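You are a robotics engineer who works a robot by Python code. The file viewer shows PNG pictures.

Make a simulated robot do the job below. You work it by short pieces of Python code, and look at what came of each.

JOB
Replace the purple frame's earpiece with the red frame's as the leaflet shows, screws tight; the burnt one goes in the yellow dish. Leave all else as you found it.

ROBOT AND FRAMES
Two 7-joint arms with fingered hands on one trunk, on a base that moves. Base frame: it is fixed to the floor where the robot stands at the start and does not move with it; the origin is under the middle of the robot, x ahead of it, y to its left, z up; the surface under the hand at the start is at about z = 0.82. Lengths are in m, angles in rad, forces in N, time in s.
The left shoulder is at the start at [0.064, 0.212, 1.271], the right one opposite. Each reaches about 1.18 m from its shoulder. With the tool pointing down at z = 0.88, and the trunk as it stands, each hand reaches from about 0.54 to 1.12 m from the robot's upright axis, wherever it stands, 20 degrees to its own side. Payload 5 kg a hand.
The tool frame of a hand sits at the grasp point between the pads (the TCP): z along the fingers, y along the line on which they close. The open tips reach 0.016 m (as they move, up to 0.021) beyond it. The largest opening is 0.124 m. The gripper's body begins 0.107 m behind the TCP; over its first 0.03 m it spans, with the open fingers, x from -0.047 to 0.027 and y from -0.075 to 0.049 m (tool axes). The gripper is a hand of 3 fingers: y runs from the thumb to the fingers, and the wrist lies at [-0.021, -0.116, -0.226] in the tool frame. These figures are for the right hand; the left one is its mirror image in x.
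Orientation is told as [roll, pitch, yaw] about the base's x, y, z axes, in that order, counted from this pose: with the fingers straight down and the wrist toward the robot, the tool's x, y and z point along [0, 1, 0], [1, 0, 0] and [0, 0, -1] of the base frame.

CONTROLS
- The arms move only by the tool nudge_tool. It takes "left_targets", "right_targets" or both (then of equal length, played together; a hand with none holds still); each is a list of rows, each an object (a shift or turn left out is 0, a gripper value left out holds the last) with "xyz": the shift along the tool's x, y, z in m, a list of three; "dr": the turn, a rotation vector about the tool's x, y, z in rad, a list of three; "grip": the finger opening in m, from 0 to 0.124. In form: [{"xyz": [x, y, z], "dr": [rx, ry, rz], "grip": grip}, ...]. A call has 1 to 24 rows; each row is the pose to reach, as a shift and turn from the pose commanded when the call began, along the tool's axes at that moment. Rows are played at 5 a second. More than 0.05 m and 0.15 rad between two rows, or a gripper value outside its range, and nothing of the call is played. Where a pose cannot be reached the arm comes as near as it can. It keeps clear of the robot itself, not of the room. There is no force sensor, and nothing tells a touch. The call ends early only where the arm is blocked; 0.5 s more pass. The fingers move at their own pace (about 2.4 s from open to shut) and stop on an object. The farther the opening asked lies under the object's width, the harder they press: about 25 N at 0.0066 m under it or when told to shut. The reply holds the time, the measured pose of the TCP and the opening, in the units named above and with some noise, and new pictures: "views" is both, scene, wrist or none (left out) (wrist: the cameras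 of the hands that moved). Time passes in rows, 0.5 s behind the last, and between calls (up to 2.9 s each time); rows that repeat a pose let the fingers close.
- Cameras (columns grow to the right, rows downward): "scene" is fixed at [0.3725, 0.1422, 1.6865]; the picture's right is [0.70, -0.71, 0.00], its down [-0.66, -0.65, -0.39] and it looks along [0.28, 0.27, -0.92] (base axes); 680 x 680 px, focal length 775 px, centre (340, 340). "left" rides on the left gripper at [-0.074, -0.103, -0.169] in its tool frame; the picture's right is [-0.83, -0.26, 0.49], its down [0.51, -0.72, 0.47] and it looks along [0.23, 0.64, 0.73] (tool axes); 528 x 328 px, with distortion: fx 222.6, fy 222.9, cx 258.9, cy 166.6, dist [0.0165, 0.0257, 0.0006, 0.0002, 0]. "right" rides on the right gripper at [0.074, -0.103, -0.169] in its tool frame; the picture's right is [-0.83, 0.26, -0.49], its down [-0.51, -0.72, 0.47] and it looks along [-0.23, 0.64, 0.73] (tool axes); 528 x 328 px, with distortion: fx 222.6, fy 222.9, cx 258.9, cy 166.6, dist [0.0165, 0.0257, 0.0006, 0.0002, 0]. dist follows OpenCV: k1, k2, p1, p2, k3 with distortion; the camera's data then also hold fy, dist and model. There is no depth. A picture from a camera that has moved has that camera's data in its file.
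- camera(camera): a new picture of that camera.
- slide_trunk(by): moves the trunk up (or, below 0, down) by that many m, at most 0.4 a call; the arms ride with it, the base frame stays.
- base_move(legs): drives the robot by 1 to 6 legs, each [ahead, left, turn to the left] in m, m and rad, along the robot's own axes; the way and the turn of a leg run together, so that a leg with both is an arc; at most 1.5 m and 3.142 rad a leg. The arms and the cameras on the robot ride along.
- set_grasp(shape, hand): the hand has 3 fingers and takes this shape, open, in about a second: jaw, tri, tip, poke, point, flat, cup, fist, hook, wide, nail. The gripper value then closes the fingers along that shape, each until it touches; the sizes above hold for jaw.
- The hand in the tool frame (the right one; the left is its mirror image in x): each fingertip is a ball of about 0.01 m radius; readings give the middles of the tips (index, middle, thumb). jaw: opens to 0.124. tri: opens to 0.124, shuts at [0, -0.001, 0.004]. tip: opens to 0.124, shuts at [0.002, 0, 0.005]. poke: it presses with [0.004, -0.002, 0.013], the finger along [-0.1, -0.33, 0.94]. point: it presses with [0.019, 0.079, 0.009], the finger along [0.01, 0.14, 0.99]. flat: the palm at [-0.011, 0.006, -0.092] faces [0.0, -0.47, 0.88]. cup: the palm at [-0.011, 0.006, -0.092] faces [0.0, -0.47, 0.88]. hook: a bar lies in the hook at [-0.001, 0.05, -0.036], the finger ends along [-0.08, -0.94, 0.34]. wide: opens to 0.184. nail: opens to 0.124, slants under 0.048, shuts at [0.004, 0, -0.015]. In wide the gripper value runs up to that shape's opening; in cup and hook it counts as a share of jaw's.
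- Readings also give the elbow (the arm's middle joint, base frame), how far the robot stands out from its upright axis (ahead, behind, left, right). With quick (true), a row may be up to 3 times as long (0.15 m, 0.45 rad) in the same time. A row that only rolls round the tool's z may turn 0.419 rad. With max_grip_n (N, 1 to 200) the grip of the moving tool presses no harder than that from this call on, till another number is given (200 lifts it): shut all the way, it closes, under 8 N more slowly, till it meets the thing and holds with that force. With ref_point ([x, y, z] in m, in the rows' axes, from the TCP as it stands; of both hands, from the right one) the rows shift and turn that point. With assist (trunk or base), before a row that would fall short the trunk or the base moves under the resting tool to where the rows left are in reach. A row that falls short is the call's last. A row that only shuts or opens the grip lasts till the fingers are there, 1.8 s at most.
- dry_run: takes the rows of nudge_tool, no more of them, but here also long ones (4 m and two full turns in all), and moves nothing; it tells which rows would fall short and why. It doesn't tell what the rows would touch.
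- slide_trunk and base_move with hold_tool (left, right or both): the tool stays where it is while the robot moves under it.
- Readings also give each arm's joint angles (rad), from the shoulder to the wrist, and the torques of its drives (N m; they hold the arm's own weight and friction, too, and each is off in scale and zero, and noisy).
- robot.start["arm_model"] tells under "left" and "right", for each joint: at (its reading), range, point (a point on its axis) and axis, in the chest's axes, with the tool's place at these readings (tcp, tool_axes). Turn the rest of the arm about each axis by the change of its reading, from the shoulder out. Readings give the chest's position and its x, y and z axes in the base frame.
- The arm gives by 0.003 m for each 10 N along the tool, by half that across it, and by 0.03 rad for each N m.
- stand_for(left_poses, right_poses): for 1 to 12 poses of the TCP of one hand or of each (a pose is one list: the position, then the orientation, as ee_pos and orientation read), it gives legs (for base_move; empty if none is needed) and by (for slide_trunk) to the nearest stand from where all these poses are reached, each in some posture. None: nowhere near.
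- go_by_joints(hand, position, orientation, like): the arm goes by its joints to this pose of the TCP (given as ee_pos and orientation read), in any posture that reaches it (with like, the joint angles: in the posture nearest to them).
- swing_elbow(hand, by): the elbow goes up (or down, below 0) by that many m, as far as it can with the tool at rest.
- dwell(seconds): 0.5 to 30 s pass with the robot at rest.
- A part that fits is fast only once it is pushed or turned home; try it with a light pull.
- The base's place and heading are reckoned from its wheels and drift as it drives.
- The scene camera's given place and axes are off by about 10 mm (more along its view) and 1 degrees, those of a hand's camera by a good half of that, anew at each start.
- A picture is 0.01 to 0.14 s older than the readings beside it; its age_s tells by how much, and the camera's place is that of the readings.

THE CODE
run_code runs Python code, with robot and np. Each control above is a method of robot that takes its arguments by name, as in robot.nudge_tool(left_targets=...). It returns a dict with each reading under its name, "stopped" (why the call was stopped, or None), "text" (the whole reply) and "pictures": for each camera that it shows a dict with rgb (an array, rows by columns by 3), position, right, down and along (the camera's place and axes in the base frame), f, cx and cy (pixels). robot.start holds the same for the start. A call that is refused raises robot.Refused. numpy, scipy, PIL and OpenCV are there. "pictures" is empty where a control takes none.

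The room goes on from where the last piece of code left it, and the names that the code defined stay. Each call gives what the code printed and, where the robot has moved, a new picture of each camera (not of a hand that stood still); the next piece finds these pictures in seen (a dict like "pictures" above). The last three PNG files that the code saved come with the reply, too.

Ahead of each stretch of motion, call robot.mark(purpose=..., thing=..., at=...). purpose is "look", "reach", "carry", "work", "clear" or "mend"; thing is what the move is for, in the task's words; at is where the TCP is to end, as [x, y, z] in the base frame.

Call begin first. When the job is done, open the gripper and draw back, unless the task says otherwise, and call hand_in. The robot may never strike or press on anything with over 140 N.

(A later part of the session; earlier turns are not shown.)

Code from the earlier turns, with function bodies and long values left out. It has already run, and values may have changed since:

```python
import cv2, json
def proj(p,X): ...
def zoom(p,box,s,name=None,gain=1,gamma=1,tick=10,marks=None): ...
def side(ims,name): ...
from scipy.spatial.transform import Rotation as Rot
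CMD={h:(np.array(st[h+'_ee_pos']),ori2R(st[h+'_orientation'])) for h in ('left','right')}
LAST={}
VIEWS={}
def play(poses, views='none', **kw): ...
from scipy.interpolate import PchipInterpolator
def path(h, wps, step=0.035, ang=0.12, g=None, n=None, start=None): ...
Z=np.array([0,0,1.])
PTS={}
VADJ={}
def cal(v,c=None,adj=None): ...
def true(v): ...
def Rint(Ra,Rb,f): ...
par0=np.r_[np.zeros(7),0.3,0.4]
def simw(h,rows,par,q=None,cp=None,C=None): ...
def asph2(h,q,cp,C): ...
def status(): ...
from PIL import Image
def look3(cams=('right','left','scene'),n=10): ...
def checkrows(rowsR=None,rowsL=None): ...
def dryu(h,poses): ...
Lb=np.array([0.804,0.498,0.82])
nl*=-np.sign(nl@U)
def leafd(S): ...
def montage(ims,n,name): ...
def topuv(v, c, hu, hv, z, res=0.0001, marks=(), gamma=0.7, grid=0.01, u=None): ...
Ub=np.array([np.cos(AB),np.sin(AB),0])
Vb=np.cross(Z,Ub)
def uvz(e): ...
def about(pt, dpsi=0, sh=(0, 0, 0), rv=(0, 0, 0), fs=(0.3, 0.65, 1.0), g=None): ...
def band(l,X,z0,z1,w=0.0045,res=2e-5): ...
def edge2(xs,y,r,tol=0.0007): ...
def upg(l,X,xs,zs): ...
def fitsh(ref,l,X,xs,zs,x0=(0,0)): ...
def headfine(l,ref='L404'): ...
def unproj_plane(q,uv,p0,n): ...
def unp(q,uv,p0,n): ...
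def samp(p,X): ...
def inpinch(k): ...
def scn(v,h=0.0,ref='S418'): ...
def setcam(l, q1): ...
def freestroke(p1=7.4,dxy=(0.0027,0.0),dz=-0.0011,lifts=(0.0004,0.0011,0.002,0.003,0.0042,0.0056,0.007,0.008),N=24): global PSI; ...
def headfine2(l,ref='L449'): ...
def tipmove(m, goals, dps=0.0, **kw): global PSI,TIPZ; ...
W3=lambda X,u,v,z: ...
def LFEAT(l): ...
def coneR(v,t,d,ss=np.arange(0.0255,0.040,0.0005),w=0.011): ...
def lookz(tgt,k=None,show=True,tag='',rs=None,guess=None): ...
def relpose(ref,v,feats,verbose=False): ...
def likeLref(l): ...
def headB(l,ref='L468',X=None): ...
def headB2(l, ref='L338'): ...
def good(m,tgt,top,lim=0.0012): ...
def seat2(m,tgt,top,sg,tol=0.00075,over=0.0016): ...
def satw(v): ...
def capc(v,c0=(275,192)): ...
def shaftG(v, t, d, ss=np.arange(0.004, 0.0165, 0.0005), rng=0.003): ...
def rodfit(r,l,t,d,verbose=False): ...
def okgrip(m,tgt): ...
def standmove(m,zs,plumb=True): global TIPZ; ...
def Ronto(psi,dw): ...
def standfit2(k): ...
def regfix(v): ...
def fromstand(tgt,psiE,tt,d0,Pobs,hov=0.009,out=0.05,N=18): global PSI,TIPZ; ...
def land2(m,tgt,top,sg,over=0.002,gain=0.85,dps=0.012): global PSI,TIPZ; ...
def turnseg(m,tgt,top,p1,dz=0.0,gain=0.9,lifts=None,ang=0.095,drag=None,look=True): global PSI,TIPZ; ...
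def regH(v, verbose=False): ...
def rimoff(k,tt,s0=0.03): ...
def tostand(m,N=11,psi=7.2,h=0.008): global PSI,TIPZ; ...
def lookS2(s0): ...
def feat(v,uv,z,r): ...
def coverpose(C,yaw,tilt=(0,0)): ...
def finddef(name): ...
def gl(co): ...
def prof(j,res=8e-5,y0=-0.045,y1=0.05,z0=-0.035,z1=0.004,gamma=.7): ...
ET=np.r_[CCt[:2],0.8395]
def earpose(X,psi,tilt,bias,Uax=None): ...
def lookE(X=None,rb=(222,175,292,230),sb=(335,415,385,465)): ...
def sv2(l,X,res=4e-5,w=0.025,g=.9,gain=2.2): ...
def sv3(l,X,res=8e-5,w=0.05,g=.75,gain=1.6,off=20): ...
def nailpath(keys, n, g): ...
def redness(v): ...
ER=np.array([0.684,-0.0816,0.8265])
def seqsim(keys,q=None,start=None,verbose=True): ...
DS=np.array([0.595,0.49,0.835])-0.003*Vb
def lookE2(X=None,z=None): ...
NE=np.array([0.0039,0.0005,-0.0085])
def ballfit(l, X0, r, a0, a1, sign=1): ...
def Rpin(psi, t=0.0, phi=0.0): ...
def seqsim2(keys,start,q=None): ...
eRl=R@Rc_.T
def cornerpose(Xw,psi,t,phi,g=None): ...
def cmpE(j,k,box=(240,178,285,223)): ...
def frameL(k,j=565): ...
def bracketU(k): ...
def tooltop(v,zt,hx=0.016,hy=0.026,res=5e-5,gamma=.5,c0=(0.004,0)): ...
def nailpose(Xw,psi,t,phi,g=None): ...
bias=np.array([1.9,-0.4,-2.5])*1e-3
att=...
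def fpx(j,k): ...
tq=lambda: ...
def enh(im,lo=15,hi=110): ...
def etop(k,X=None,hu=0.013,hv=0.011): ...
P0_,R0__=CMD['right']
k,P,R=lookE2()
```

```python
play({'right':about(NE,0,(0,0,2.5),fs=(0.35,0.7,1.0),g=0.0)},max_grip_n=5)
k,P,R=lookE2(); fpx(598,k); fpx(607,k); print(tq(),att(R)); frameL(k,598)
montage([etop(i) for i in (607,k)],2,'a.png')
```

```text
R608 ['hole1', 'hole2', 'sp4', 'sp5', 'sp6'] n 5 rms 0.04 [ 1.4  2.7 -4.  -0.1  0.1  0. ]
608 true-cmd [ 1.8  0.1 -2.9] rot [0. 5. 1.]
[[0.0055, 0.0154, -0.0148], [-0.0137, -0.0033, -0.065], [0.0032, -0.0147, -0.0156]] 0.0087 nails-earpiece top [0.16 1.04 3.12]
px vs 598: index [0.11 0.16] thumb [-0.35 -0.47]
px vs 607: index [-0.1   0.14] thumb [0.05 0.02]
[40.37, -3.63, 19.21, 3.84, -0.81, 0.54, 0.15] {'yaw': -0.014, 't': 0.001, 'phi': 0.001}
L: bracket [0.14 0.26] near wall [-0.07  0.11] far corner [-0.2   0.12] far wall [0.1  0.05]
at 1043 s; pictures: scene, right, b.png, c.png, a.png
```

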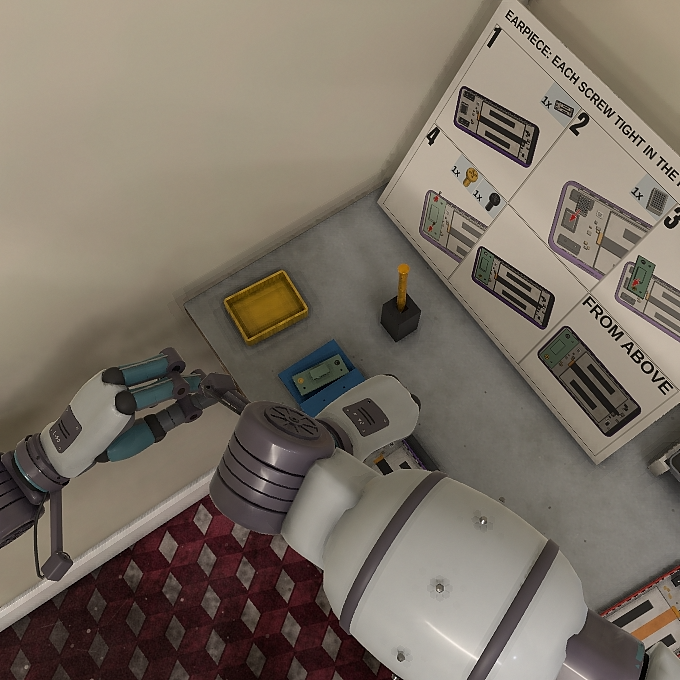

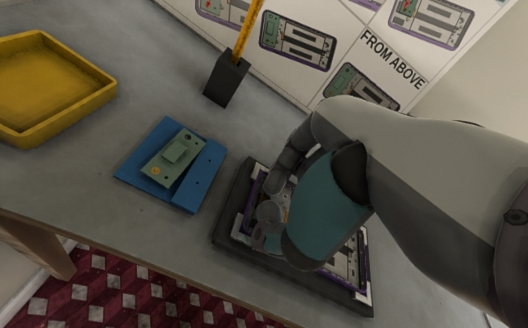

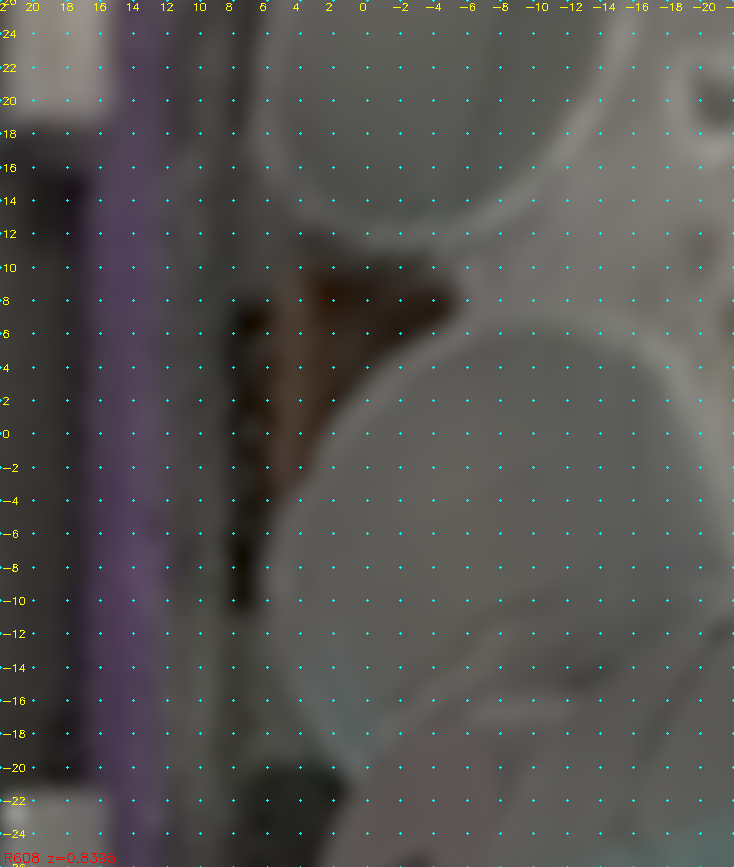

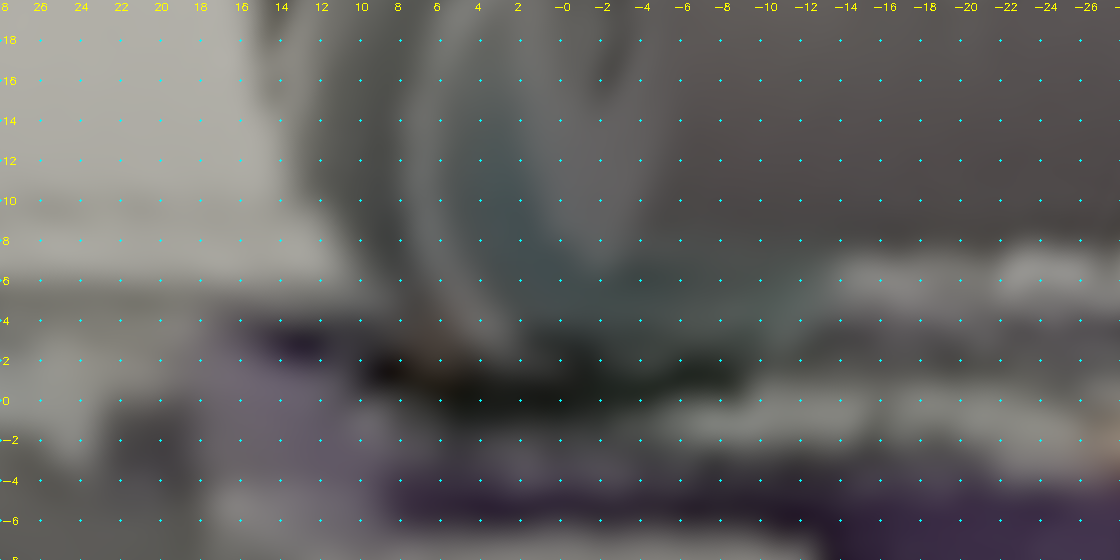

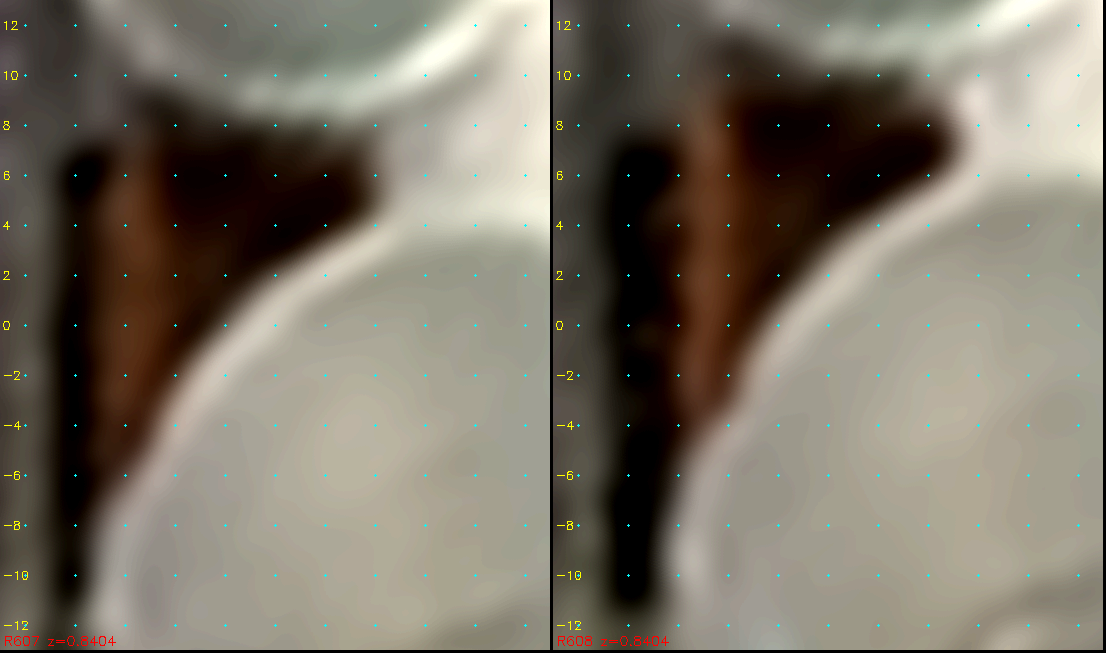

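```python
print(DS,ER,uvz(DS-ET))
P_,R_=true('R608'); X0_=P_+R_@NE
seqsim2([('up',X0_+0.025*Z,(6.08,0,0)),('over',np.r_[DS[:2],0.862],(6.5,0,0)),('down',np.r_[DS[:2],0.828],(6.5,0,0))],(X0_,(6.08,0,0)))
Image.fromarray(topuv('S608',DS,0.06,0.06,0.823,res=1.5e-4,u=Ub,marks=[np.r_[DS[:2],0.823]])).save('a.png')
```

```text
[0.5944 0.4871 0.835 ] [ 0.684  -0.0816  0.8265] [  0.14 201.95  -4.5 ]
up [ 1.76  0.01 -1.72  1.71 -2.44  1.7  -1.2   1.14] err 0.000 room [0.164 0.26  0.024] leaf 0.157 left 0.066
over [ 1.77 -0.32 -1.73  1.2  -2.41  1.3  -1.67  1.15] err 0.000 room [0.013 0.286 0.031] leaf 0.162 left 0.035
down [ 1.72 -0.32 -1.75  1.16 -2.44  1.27 -1.66  1.13] err 0.000 room [ 0.013  0.318 -0.003] leaf 0.145 left 0.022
at 1043 s; pictures: a.png
```

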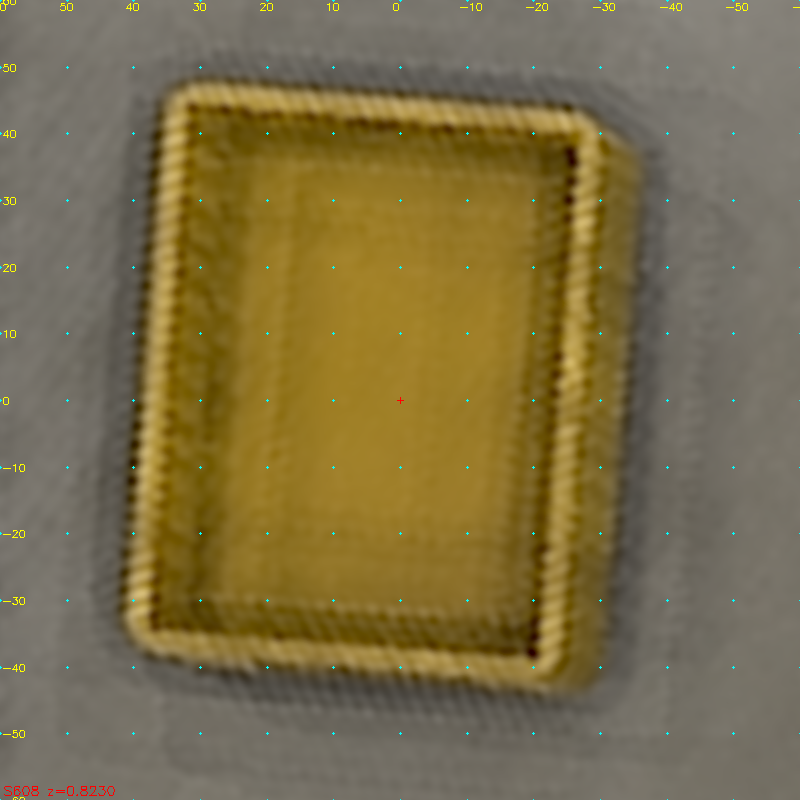

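```python
GRIPREF=608
P0_,R0__=CMD['right']; Xc=P0_+R0__@NE
Rd=eRl.T@Rpin(6.5,0,0); Xd=np.r_[(DS-0.003*Vb)[:2],0.8395]-bias
keys=[(Xc+0.010*Z,R0__),(Xc+0.022*Z+0.02*Vb,Rint(R0__,Rd,0.1)),(np.r_[(Xd-0.045*Vb)[:2],Xc[2]+0.022],Rint(R0__,Rd,0.9)),(Xd+0.008*Z,Rd),(Xd,Rd)]
rr=about(NE,0,(0,0,5),fs=(0.4,1.0),g=0.0)
st=(Xc+0.005*Z,R0__); r2=path('right',keys,step=0.02,ang=0.12,n=18,start=st); rr+= [(a-b@NE,b,0.0) for a,b,_ in r2]
checkrows([x[:2] for x in rr]); print(len(rr))
robot.mark(purpose='carry',thing='burnt earpiece',at=[round(float(x),4) for x in rr[-1][0]])
play({'right':rr},max_grip_n=5); status(); k=look3(); print(k,LAST['right_finger_gap']); fpx(608,k)
montage([zoom(VIEWS['R%d'%i],(240,178,285,223),14,gamma=.5) for i in (608,k)],2,'a.png')
Image.fromarray(np.clip(VIEWS['L%d'%k]['fl'],0,255).astype(np.uint8)).resize((1584,984),Image.LANCZOS).save('b.png')
```

```text
hands 0.031 room R [0.016 0.258 0.01 ] L [0.025 0.586 0.07 ] err 0.000 0.000 end R [ 1.74 -0.31 -1.74  1.19 -2.44  1.29 -1.66  1.14] L [-0.25  0.64  0.26  2.06  0.42  0.42  0.47  0.95]
20
t 1047.2 base [-0.0519, 0.0263, 0.003] out [0.715, 0.26, 0.596, 0.294] chest [-0.0062, 0.03, 1.2736] pitch 0.44 travel [-0.457, 0.106] None
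  left [0.4678, 0.4381, 0.8871] [-0.548, -1.136, 0.255] q [-0.258, 0.635, 0.264, 2.059, 0.424, 0.424, 0.471] el [-0.2049, 0.5313, 0.9511] [0.026 0.585 0.071 0.112 0.788]
  right [0.5941, 0.479, 0.8326] [0.0, 0.004, 0.215] q [1.703, -0.305, -1.698, 1.192, -2.471, 1.316, -1.688] el [0.4374, -0.0007, 1.1289] [0.017 0.314 0.009 0.034 0.834]
609 0.0087
px vs 608: index [-0.5   0.52] thumb [-0.05 -0.  ]
at 1047 s; pictures: scene, right, a.png, b.png
```

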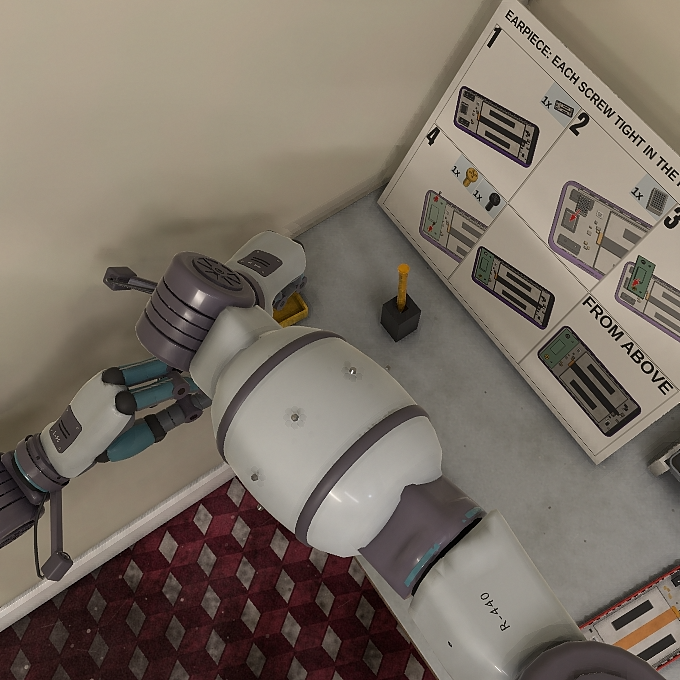

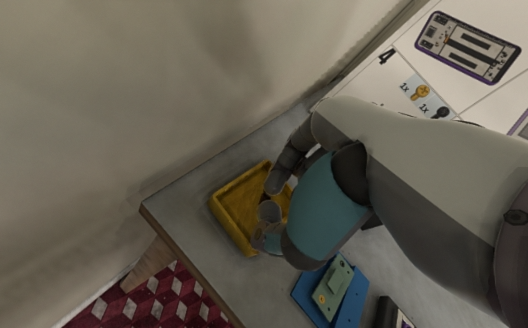

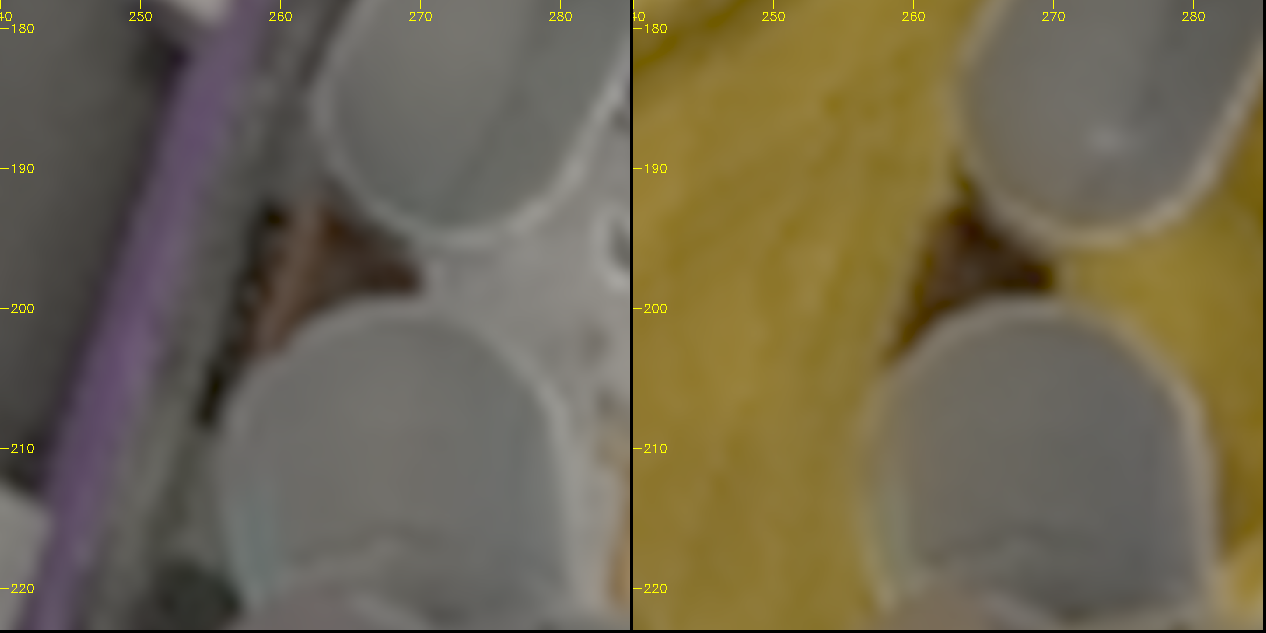

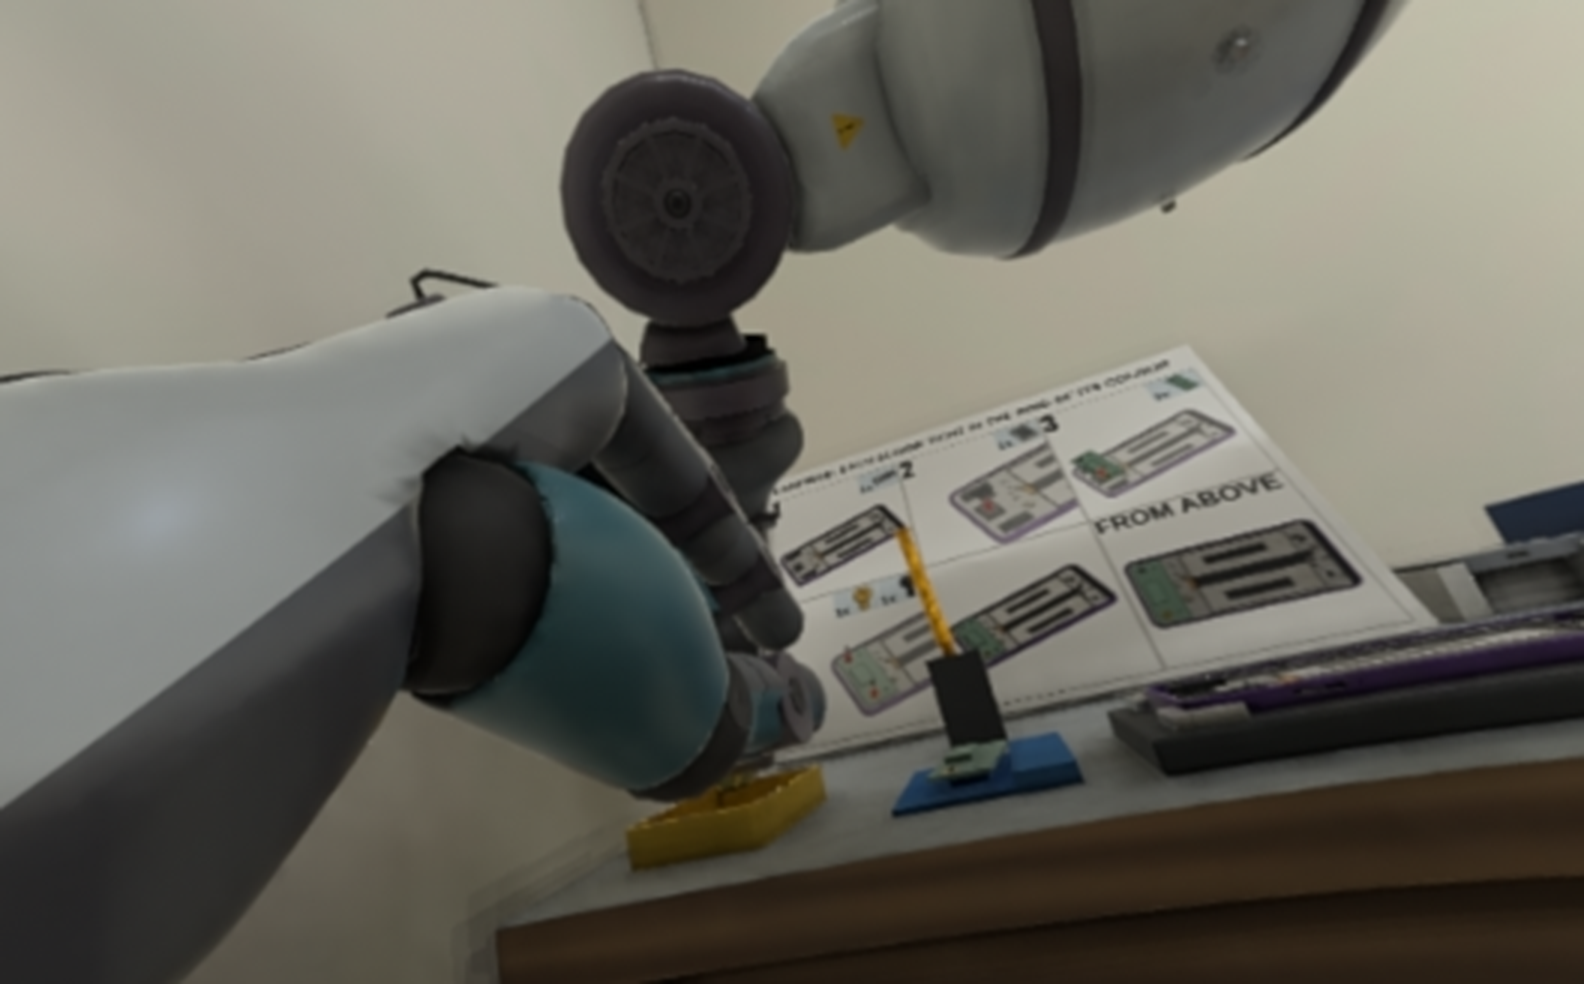

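```python
rr=about(NE,0,(0,0,-4.5),fs=(0.5,1.0),g=0.0); rr+=[(rr[-1][0],rr[-1][1],0.015)]
robot.mark(purpose='carry',thing='burnt earpiece',at=[round(float(x),4) for x in rr[-1][0]])
play({'right':rr},max_grip_n=5); k=look3(); print(k,LAST['right_finger_gap'])
Image.fromarray(np.array(zoom(VIEWS['R%d'%k],(200,150,310,265),8,gamma=.6))).save('a.png')
P_,R_=CMD['right']; X0_=P_+R_@NE+bias
seqsim2([('up',X0_+0.03*Z-0.02*Vb,(6.45,0,0)),('mid',np.array([0.60,0.2,0.90]),(5.5,0,0)),('hover',ER+0.03*Z,(4.41,0,0)),('down',ER,(4.41,0,0))],(X0_,(6.5,0,0)))
print([ (n,v['cam']) for n,v in VIEWS.items() if v['cam']!='scene' and (lambda p: 20<p[0]<508 and 20<p[1]<308 and (ER-v['position'])@np.array(v['along'])>0.05 and np.linalg.norm(ER-v['position'])<0.42)(proj(cal(n),ER))][:30])
```

```text
610 0.0139
up [ 1.73 -0.27 -1.68  1.27 -2.47  1.39 -1.64  1.14] err 0.000 room [0.023 0.315 0.019] leaf 0.156 left 0.040
mid [ 1.72  0.07 -1.58  1.65 -2.34  2.01 -0.88  1.13] err 0.004 room [0.047 0.235 0.038] leaf 0.135 left 0.041
hover [ 1.84  0.38 -1.73  1.43 -1.82  1.97 -0.19  1.18] err 0.012 room [0.223 0.215 0.025] leaf 0.021 left 0.188
down [ 1.84  0.36 -1.8   1.4  -1.8   1.9  -0.19  1.18] err 0.000 room [ 0.415  0.215 -0.005] leaf 0.006 left 0.273
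[('R224', 'right'), ('R225', 'right'), ('R226', 'right'), ('R227', 'right'), ('R228', 'right'), ('R277', 'right')]
at 1049 s; pictures: scene, right, a.png
```

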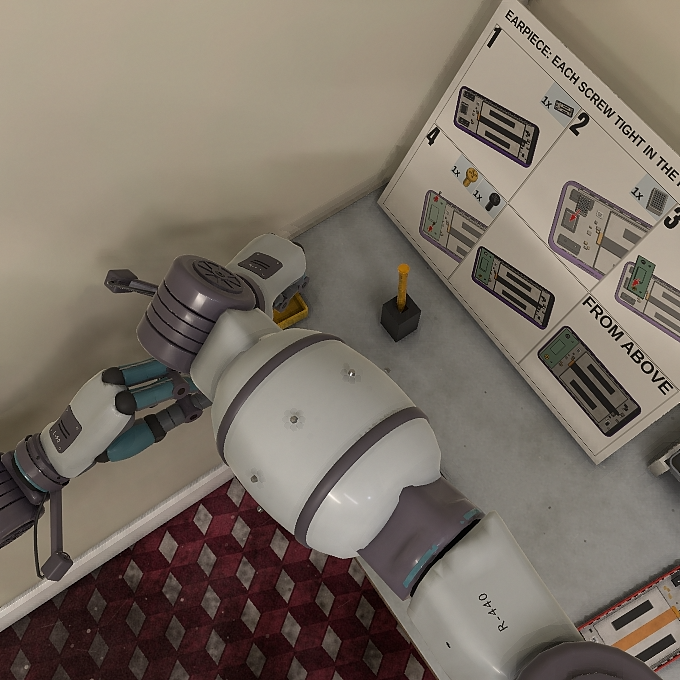

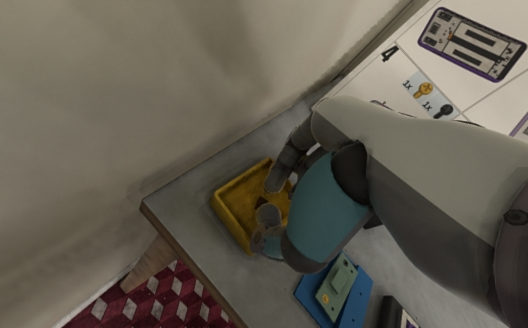

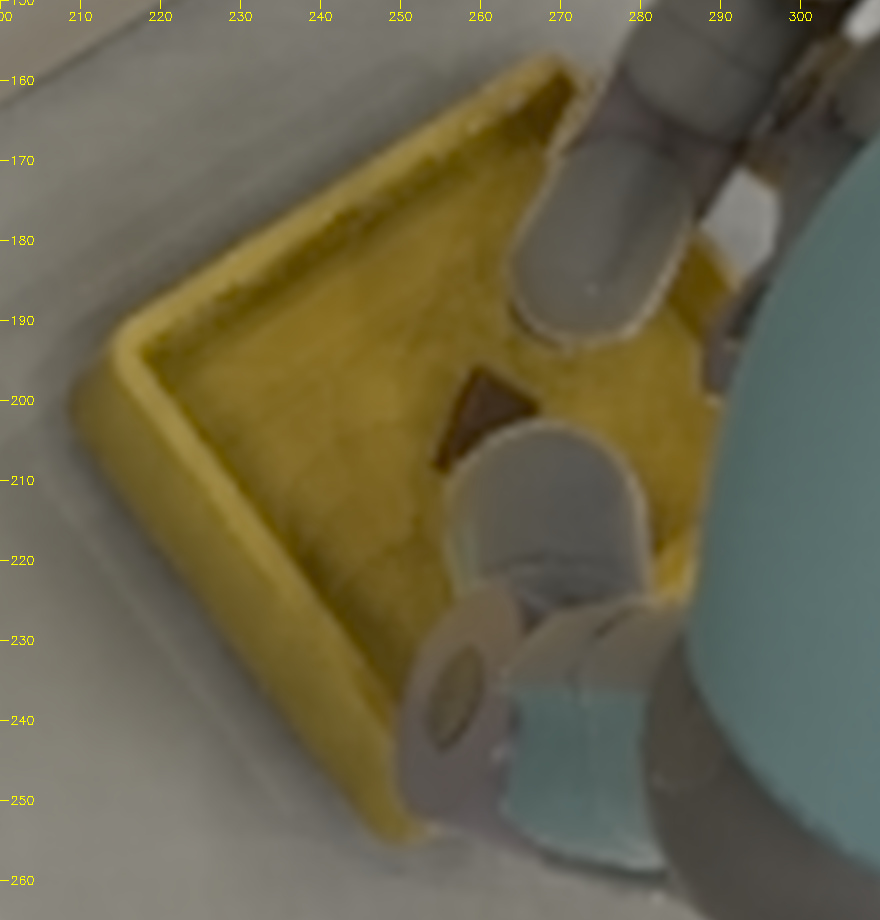

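```python
print(Lb,nl)
ims=[np.array(Image.fromarray(np.clip(VIEWS[n]['fl'],0,255).astype(np.uint8)).resize((1056,656),Image.LANCZOS)) for n in ('R224','R277')]
for im,n in zip(ims,('R224','R277')):
    p=proj(cal(n),ER)*2; cv2.circle(im,(int(p[0]),int(p[1])),6,(0,255,0),1)
Image.fromarray(np.vstack(ims)).save('a.png')
# leaflet corners from the scene camera on its plane
q=cal('S610')
def onplane(q,px,P0,n):
    d=np.array(q['along'])+np.array(q['right'])*(px[0]-q['cx'])/q['f']+np.array(q['down'])*(px[1]-q['cy'])/q['f']; return q['position']+d*((P0-q['position'])@n)/(d@n)
for px in ((379,203),(597,463),(679,388),(503,0)): print(px,np.round(onplane(q,px,Lb,nl),3))
```

```text
[0.804 0.498 0.82 ] [-0.8514  0.1505  0.5025]
(379, 203) [0.803 0.494 0.82 ]
(597, 463) [0.728 0.082 0.815]
(679, 388) [0.798 0.078 0.936]
(503, 0) [0.948 0.47  1.072]
at 1049 s; pictures: a.png
```

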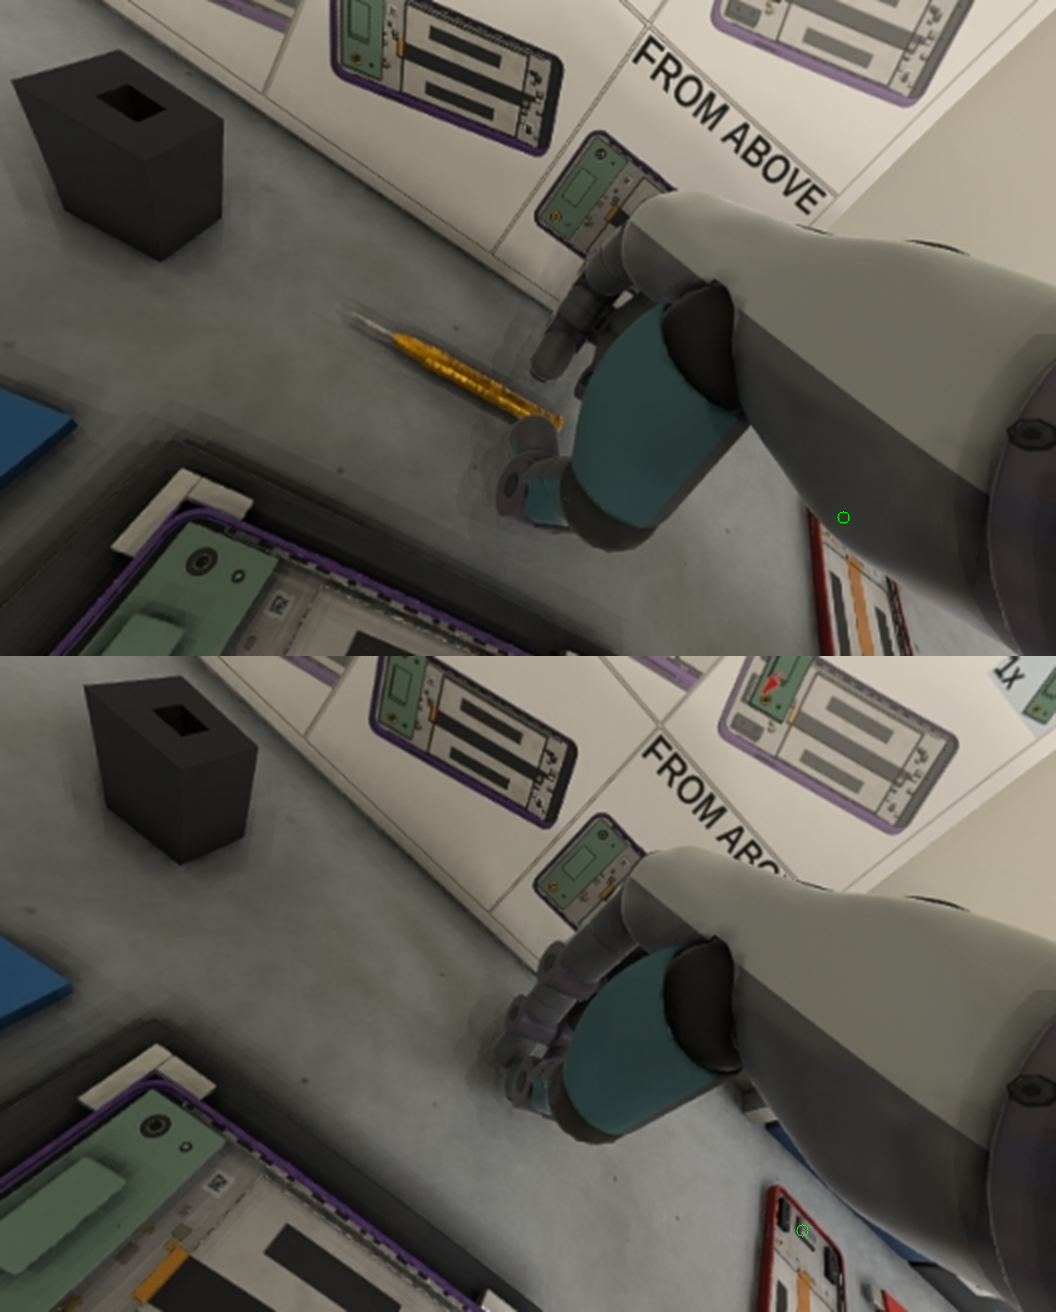

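```python
def viarows(keys,start,n,g=None,ease=True):
    # keys: [(nail point in the world, (psi,t,phi))]; start the same; smooth rows (P,R,g) as commands
    Xs=np.array([start[0]]+[k_[0] for k_ in keys]); As=np.array([start[1]]+[k_[1] for k_ in keys],float)
    d=np.maximum(np.linalg.norm(np.diff(Xs,axis=0),axis=1)/0.03,np.abs(np.diff(As,axis=0)).max(1)/0.11)+0.6; s=np.r_[0,np.cumsum(d)]; f=PchipInterpolator(s,np.c_[Xs,As])
    t=np.arange(1,n+1)/n; e=0.6*t+0.4*(3*t*t-2*t**3) if ease else t
    return [nailpose(x[:3],*x[3:],g) for x in f(e*s[-1])]
def cmdstate():
    P_,R_=CMD['right']; Rw=eRl@R_; y=Rw[:,1]; psi=np.arctan2(y[1],y[0])%(2*np.pi); psi+=2*np.pi*(psi<1.7)
    return P_+Rw@NE+bias,(psi,np.arcsin(y[2]),-np.arcsin(Rw[2,0]))
def steps(rr):
    P_,R_=CMD['right']; dp=[];da=[]
    for p,r,*_ in rr: dp.append(np.linalg.norm(p-P_)); da.append(np.linalg.norm(Rot.from_matrix(r@R_.T).as_rotvec())); P_,R_=p,r
    print('rows',len(rr),'max step %.3f %.3f'%(max(dp),max(da)))
st=cmdstate(); print(st)
keys=[(W3(st[0],0,-12,24),(6.48,0,0)),(np.array([0.567,0.33,0.866]),(6.1,0,0)),(np.array([0.615,0.12,0.866]),(5.15,0,0)),(np.array([0.672,-0.055,0.856]),(4.5,0,0)),(ER+0.016*Z,(4.41,0,0))]
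rr=viarows(keys,st,23); rr=[(p,r,0.0092 if i>4 else None) for i,(p,r,_) in enumerate(rr)]; steps(rr); checkrows([x[:2] for x in rr]); print(dryu('right',rr))
o=simw('right',[x[:2] for x in rr],par0); print(np.round(o[:,5],2),np.round(o[:,8],3))
cp=np.array(LAST['chest position']); C_=np.array(LAST['chest axes']).T; print(np.round([leafd(asph2('right',x[:7],cp,C_)) for x in o],3))
```

```text
(array([0.5939, 0.4841, 0.835 ]), (np.float64(6.5), np.float64(2.2125612639689723e-17), np.float64(6.154594807001016e-17)))
rows 23 max step 0.035 0.141
hands 0.030 room R [0.019 0.216 0.013] L [0.025 0.586 0.072] err 0.015 0.000 end R [ 1.87  0.37 -1.81  1.43 -1.77  1.9  -0.18  1.2 ] L [-0.26  0.64  0.26  2.06  0.43  0.42  0.47  0.95]
every row is in reach
[1.33 1.36 1.39 1.45 1.53 1.61 1.69 1.76 1.82 1.89 1.94 2.   2.01 2.01 2.01 2.01 2.01 2.   1.99 1.97 1.95 1.93 1.9 ] [0.    0.    0.    0.    0.    0.    0.    0.    0.    0.    0.    0.    0.012 0.015 0.01  0.005 0.001 0.    0.    0.    0.    0.    0.   ]
[0.159 0.164 0.165 0.166 0.166 0.166 0.163 0.158 0.151 0.143 0.135 0.126 0.117 0.108 0.099 0.089 0.078 0.067 0.056 0.047 0.038 0.027 0.017]
at 1049 s; pictures: scene
```

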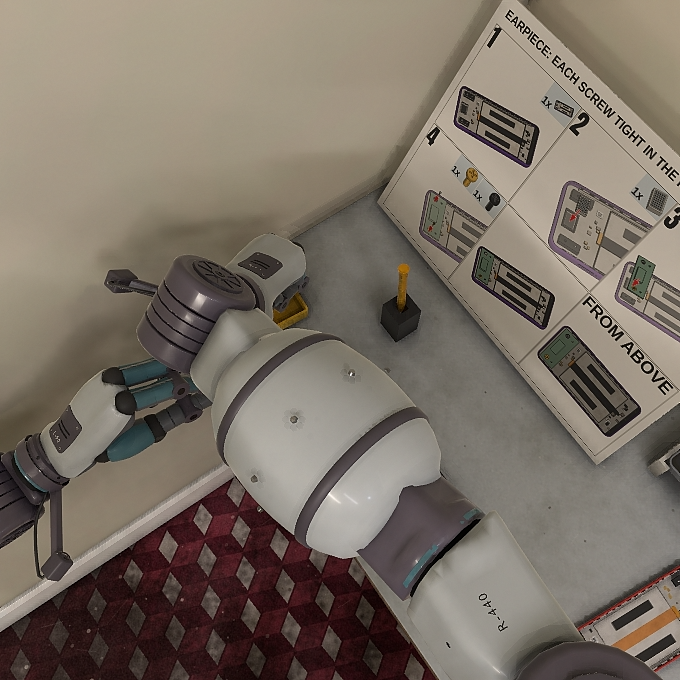

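```python
keys=[(W3(st[0],0,-12,24),(6.48,0,0)),(np.array([0.567,0.33,0.866]),(6.12,0,-0.05)),(np.array([0.615,0.12,0.866]),(5.2,0.03,-0.14)),(np.array([0.672,-0.055,0.856]),(4.5,0,-0.04)),(ER+0.016*Z,(4.41,0,0))]
rr=viarows(keys,st,24); rr=[(p,r,0.0092 if i>4 else None) for i,(p,r,_) in enumerate(rr)]; steps(rr)
o=simw('right',[x[:2] for x in rr],par0); print(np.round(o[:,5],2),o[:,8].max())
if checkrows([x[:2] for x in rr])>0.02 and o[:,8].max()<0.006:
    robot.mark(purpose='reach',thing="red frame's earpiece",at=[round(float(x),4) for x in rr[-1][0]])
    play({'right':rr},max_grip_n=5); status(); k=look3(n=14); print(k,LAST['right_finger_gap']); fpx(598,k)
    VADJ['R%d'%k]=np.array([0,0,-0.0028,0,0,0.])
    UR=np.array([np.cos(4.41),np.sin(4.41),0]); 
    Image.fromarray(topuv('R%d'%k,ER,0.045,0.04,ER[2],res=8e-5,u=UR,grid=0.004,gamma=.6)).save('a.png')
    Image.fromarray(np.clip(VIEWS['R%d'%k]['fl'],0,255).astype(np.uint8)).resize((1584,984),Image.LANCZOS).save('b.png')
```

```text
rows 24 max step 0.033 0.135
[1.33 1.36 1.39 1.43 1.5  1.56 1.63 1.69 1.74 1.8  1.86 1.91 1.97 2.01 2.01 2.01 2.01 2.01 2.01 2.   1.98 1.97 1.94 1.92] 0.0165024571259375
hands 0.030 room R [0.019 0.187 0.013] L [0.025 0.586 0.072] err 0.017 0.000 end R [ 1.86  0.37 -1.78  1.43 -1.79  1.92 -0.18  1.19] L [-0.26  0.64  0.26  2.06  0.43  0.42  0.47  0.95]
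at 1049 s; pictures: none, as the robot has not moved
```

```python
keys=[(W3(st[0],0,-12,24),(6.48,0,0)),(np.array([0.567,0.33,0.868]),(6.12,-0.04,0)),(np.array([0.615,0.12,0.868]),(5.2,-0.14,-0.03)),(np.array([0.672,-0.055,0.856]),(4.5,-0.05,0)),(ER+0.016*Z,(4.41,0,0))]
rr=viarows(keys,st,24); rr=[(p,r,0.0092 if i>4 else None) for i,(p,r,_) in enumerate(rr)]; steps(rr)
o=simw('right',[x[:2] for x in rr],par0); print(np.round(o[:,5],2),o[:,8].max())
if checkrows([x[:2] for x in rr])>0.02 and o[:,8].max()<0.006:
    robot.mark(purpose='reach',thing="red frame's earpiece",at=[round(float(x),4) for x in rr[-1][0]])
    play({'right':rr},max_grip_n=5); status(); k=look3(n=14); print(k,LAST['right_finger_gap']); fpx(598,k)
    VADJ['R%d'%k]=np.array([0,0,-0.0028,0,0,0.])
    UR=np.array([np.cos(4.41),np.sin(4.41),0]); 
    Image.fromarray(topuv('R%d'%k,ER,0.045,0.04,ER[2],res=8e-5,u=UR,grid=0.004,gamma=.6)).save('a.png')
    Image.fromarray(np.clip(VIEWS['R%d'%k]['fl'],0,255).astype(np.uint8)).resize((1584,984),Image.LANCZOS).save('b.png')
```

```text
rows 24 max step 0.033 0.137
[1.33 1.36 1.39 1.44 1.51 1.58 1.65 1.71 1.77 1.82 1.86 1.9  1.93 1.96 1.98 2.   2.01 2.01 2.01 2.01 2.   2.   1.99 1.98] 0.005206447516758725
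hands 0.031 room R [0.019 0.163 0.013] L [0.025 0.586 0.072] err 0.005 0.000 end R [ 1.8   0.38 -1.7   1.43 -1.85  1.98 -0.2   1.17] L [-0.26  0.64  0.26  2.06  0.43  0.42  0.47  0.95]
t 1053.9 base [-0.0519, 0.0263, 0.003] out [0.858, 0.26, 0.597, 0.431] chest [-0.0039, 0.0304, 1.271] pitch 0.44 travel [-0.457, 0.106] None
  left [0.4678, 0.4384, 0.8872] [-0.549, -1.136, 0.255] q [-0.258, 0.635, 0.265, 2.063, 0.426, 0.422, 0.471] el [-0.2064, 0.5356, 0.9507] [0.026 0.585 0.072 0.113 0.79 ]
  right [0.6796, -0.0818, 0.8365] [-0.007, 0.004, -1.873] q [2.005, 0.335, -2.009, 1.431, -1.611, 1.768, -0.169] el [0.4753, -0.3042, 1.2479] [0.419 0.282 0.015 0.409 0.84 ]
611 0.0107
px vs 598: index [ 5.  -5.6] thumb [2.15 2.2 ]
at 1054 s; pictures: scene, right, a.png, b.png
```

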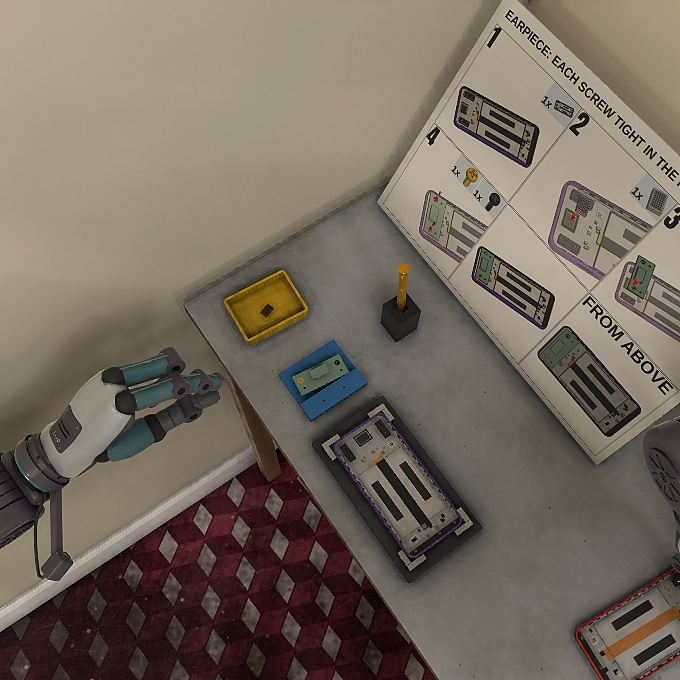

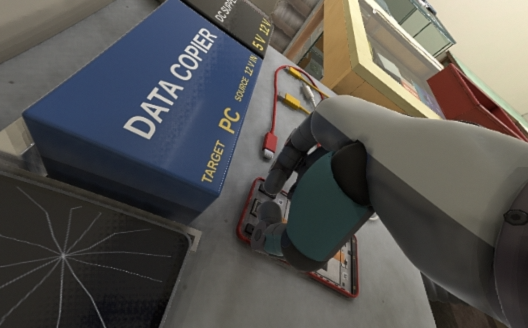

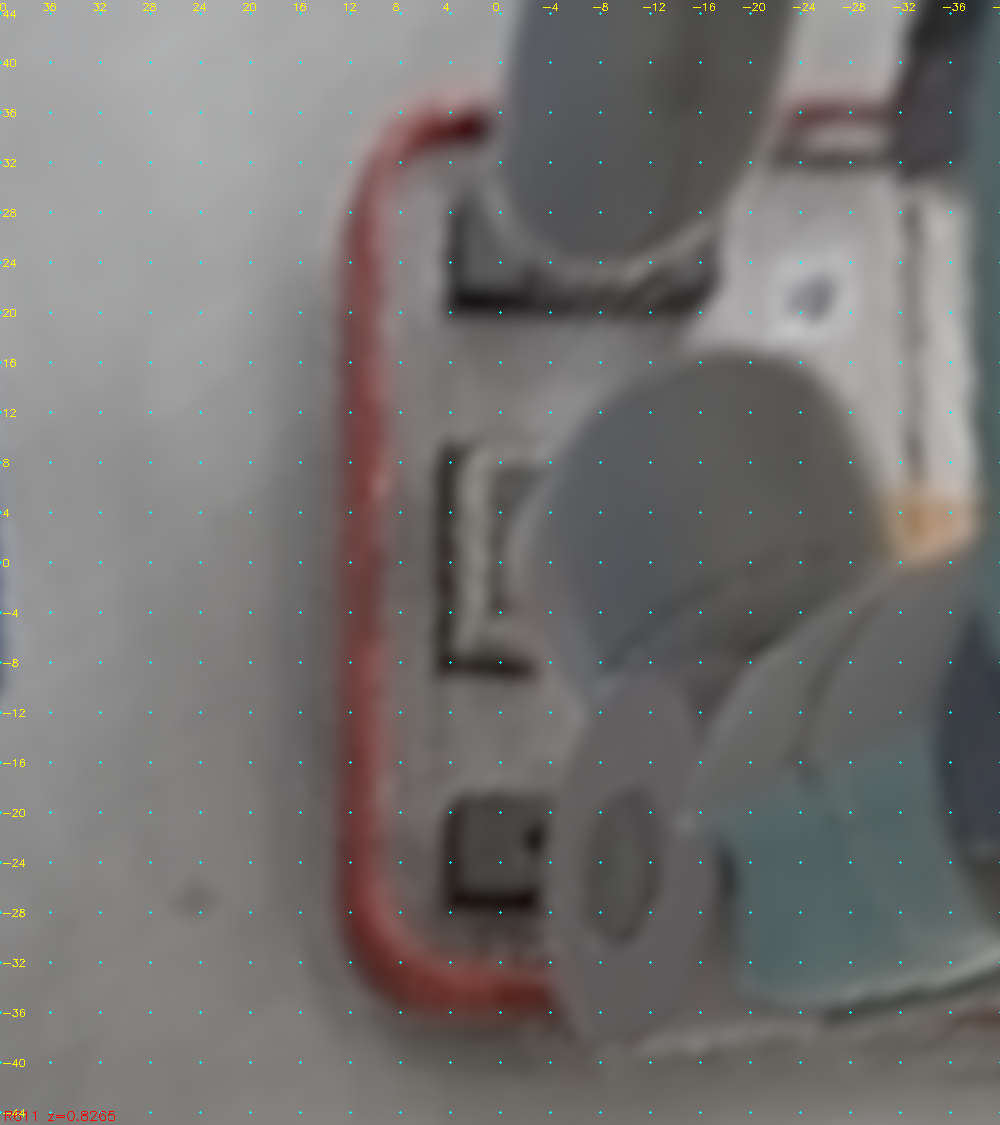

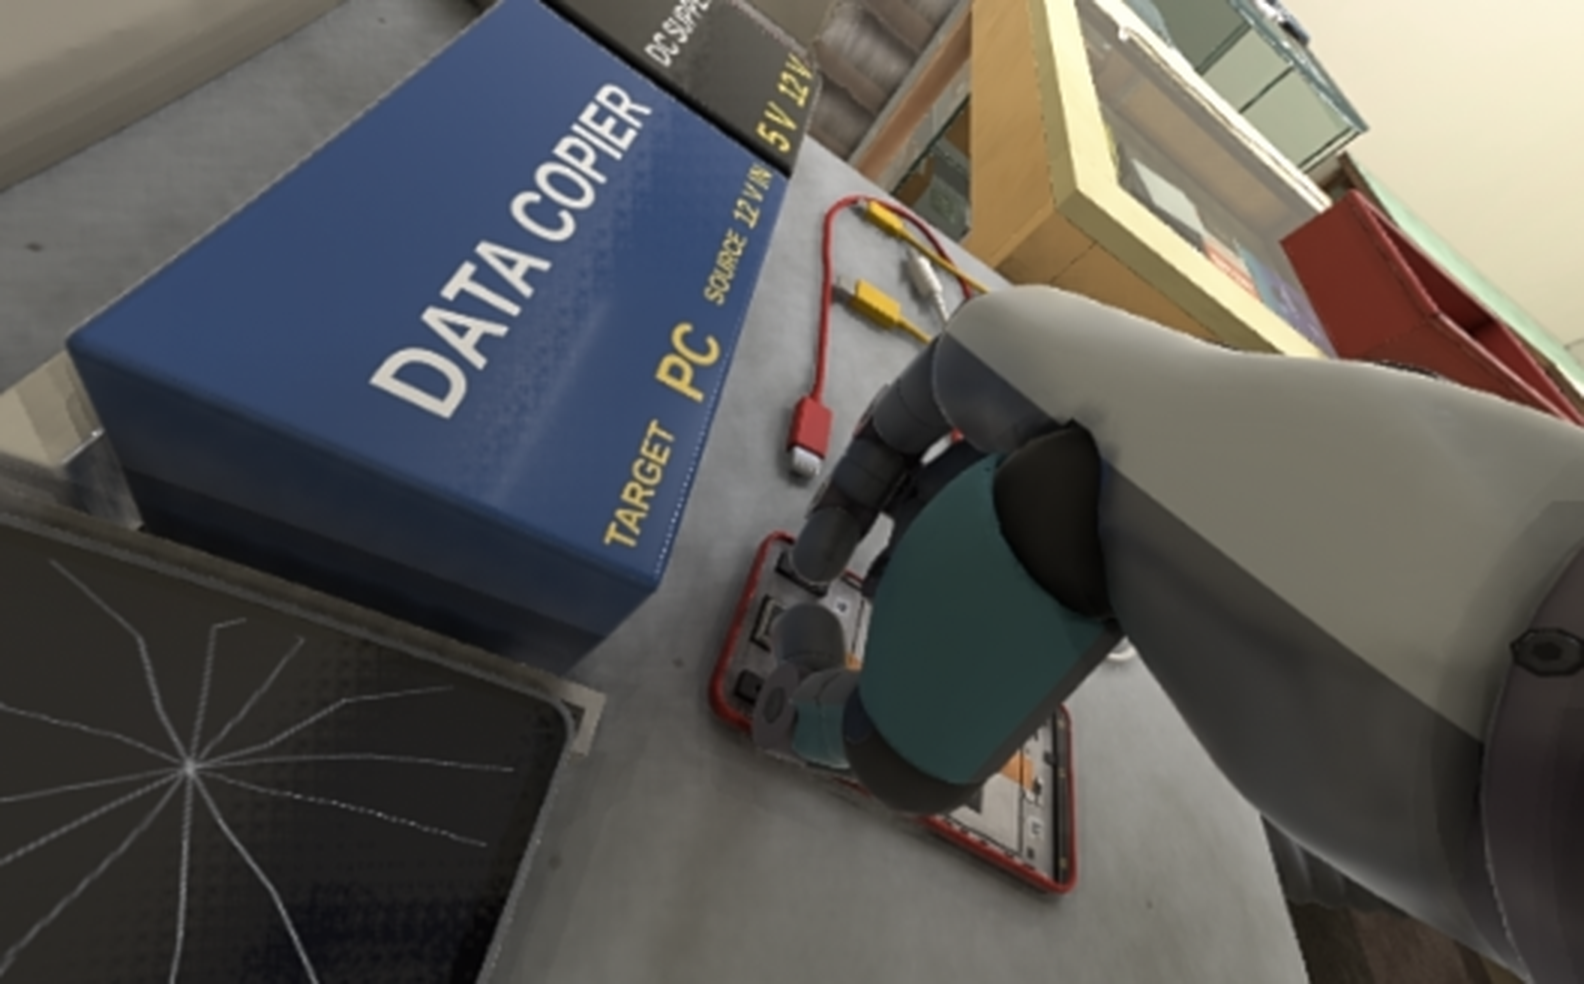

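```python
import copy
print({k_:uvz(v-ET) for k_,v in PTS.items()})
ERt=ER+1.3e-3*UR-3.4e-3*np.cross(Z,UR); YR=4.41
def redT(ERt,YR):
    Rz=Rot.from_rotvec((np.arctan2(Ub[1],Ub[0])-YR)*Z).as_matrix(); return Rz,ET-Rz@ERt
def virt(k):
    Rz,t_=redT(ERt,YR); p=dict(VIEWS['R%d'%k]); p['position']=Rz@np.array(p['position'])+t_
    for a in('right','down','along'): p[a]=Rz@np.array(p[a])
    p['tcp']=(Rz@p['tcp'][0]+t_,Rz@p['tcp'][1]); VIEWS['V%d'%k]=p; VADJ['V%d'%k]=np.array([0,0,-0.0028,0,0,0.]); return 'V%d'%k
v=virt(611)
side([topuv(n,W3(ET,0,-20,0),0.042,0.042,ET[2]-0.001,res=1e-4,u=Ub,grid=0.004,gamma=.6) for n in ('R598',v)],'a.png')
```

```text
{'hole1': array([ -8.48,  64.31, -11.48]), 'hole2': array([ 19.57,  64.27, -11.5 ]), 'sp1': array([ 66.52, -19.94, -19.43]), 'sp2': array([153.83, -32.98, -19.58]), 'sp3': array([ 93.77, -69.99, -19.46]), 'sp4': array([-48.45,  91.39, -19.39]), 'sp5': array([ 52.38,  91.24, -19.44]), 'sp6': array([-36.6 , 131.27, -19.34]), 'strB': array([ 18.27, -72.19,   0.52]), 'pinb': array([-24.  , -10.  ,   1.98]), 'pink': array([ 24.  , -10.  ,   1.98])}
at 1054 s; pictures: a.png
```

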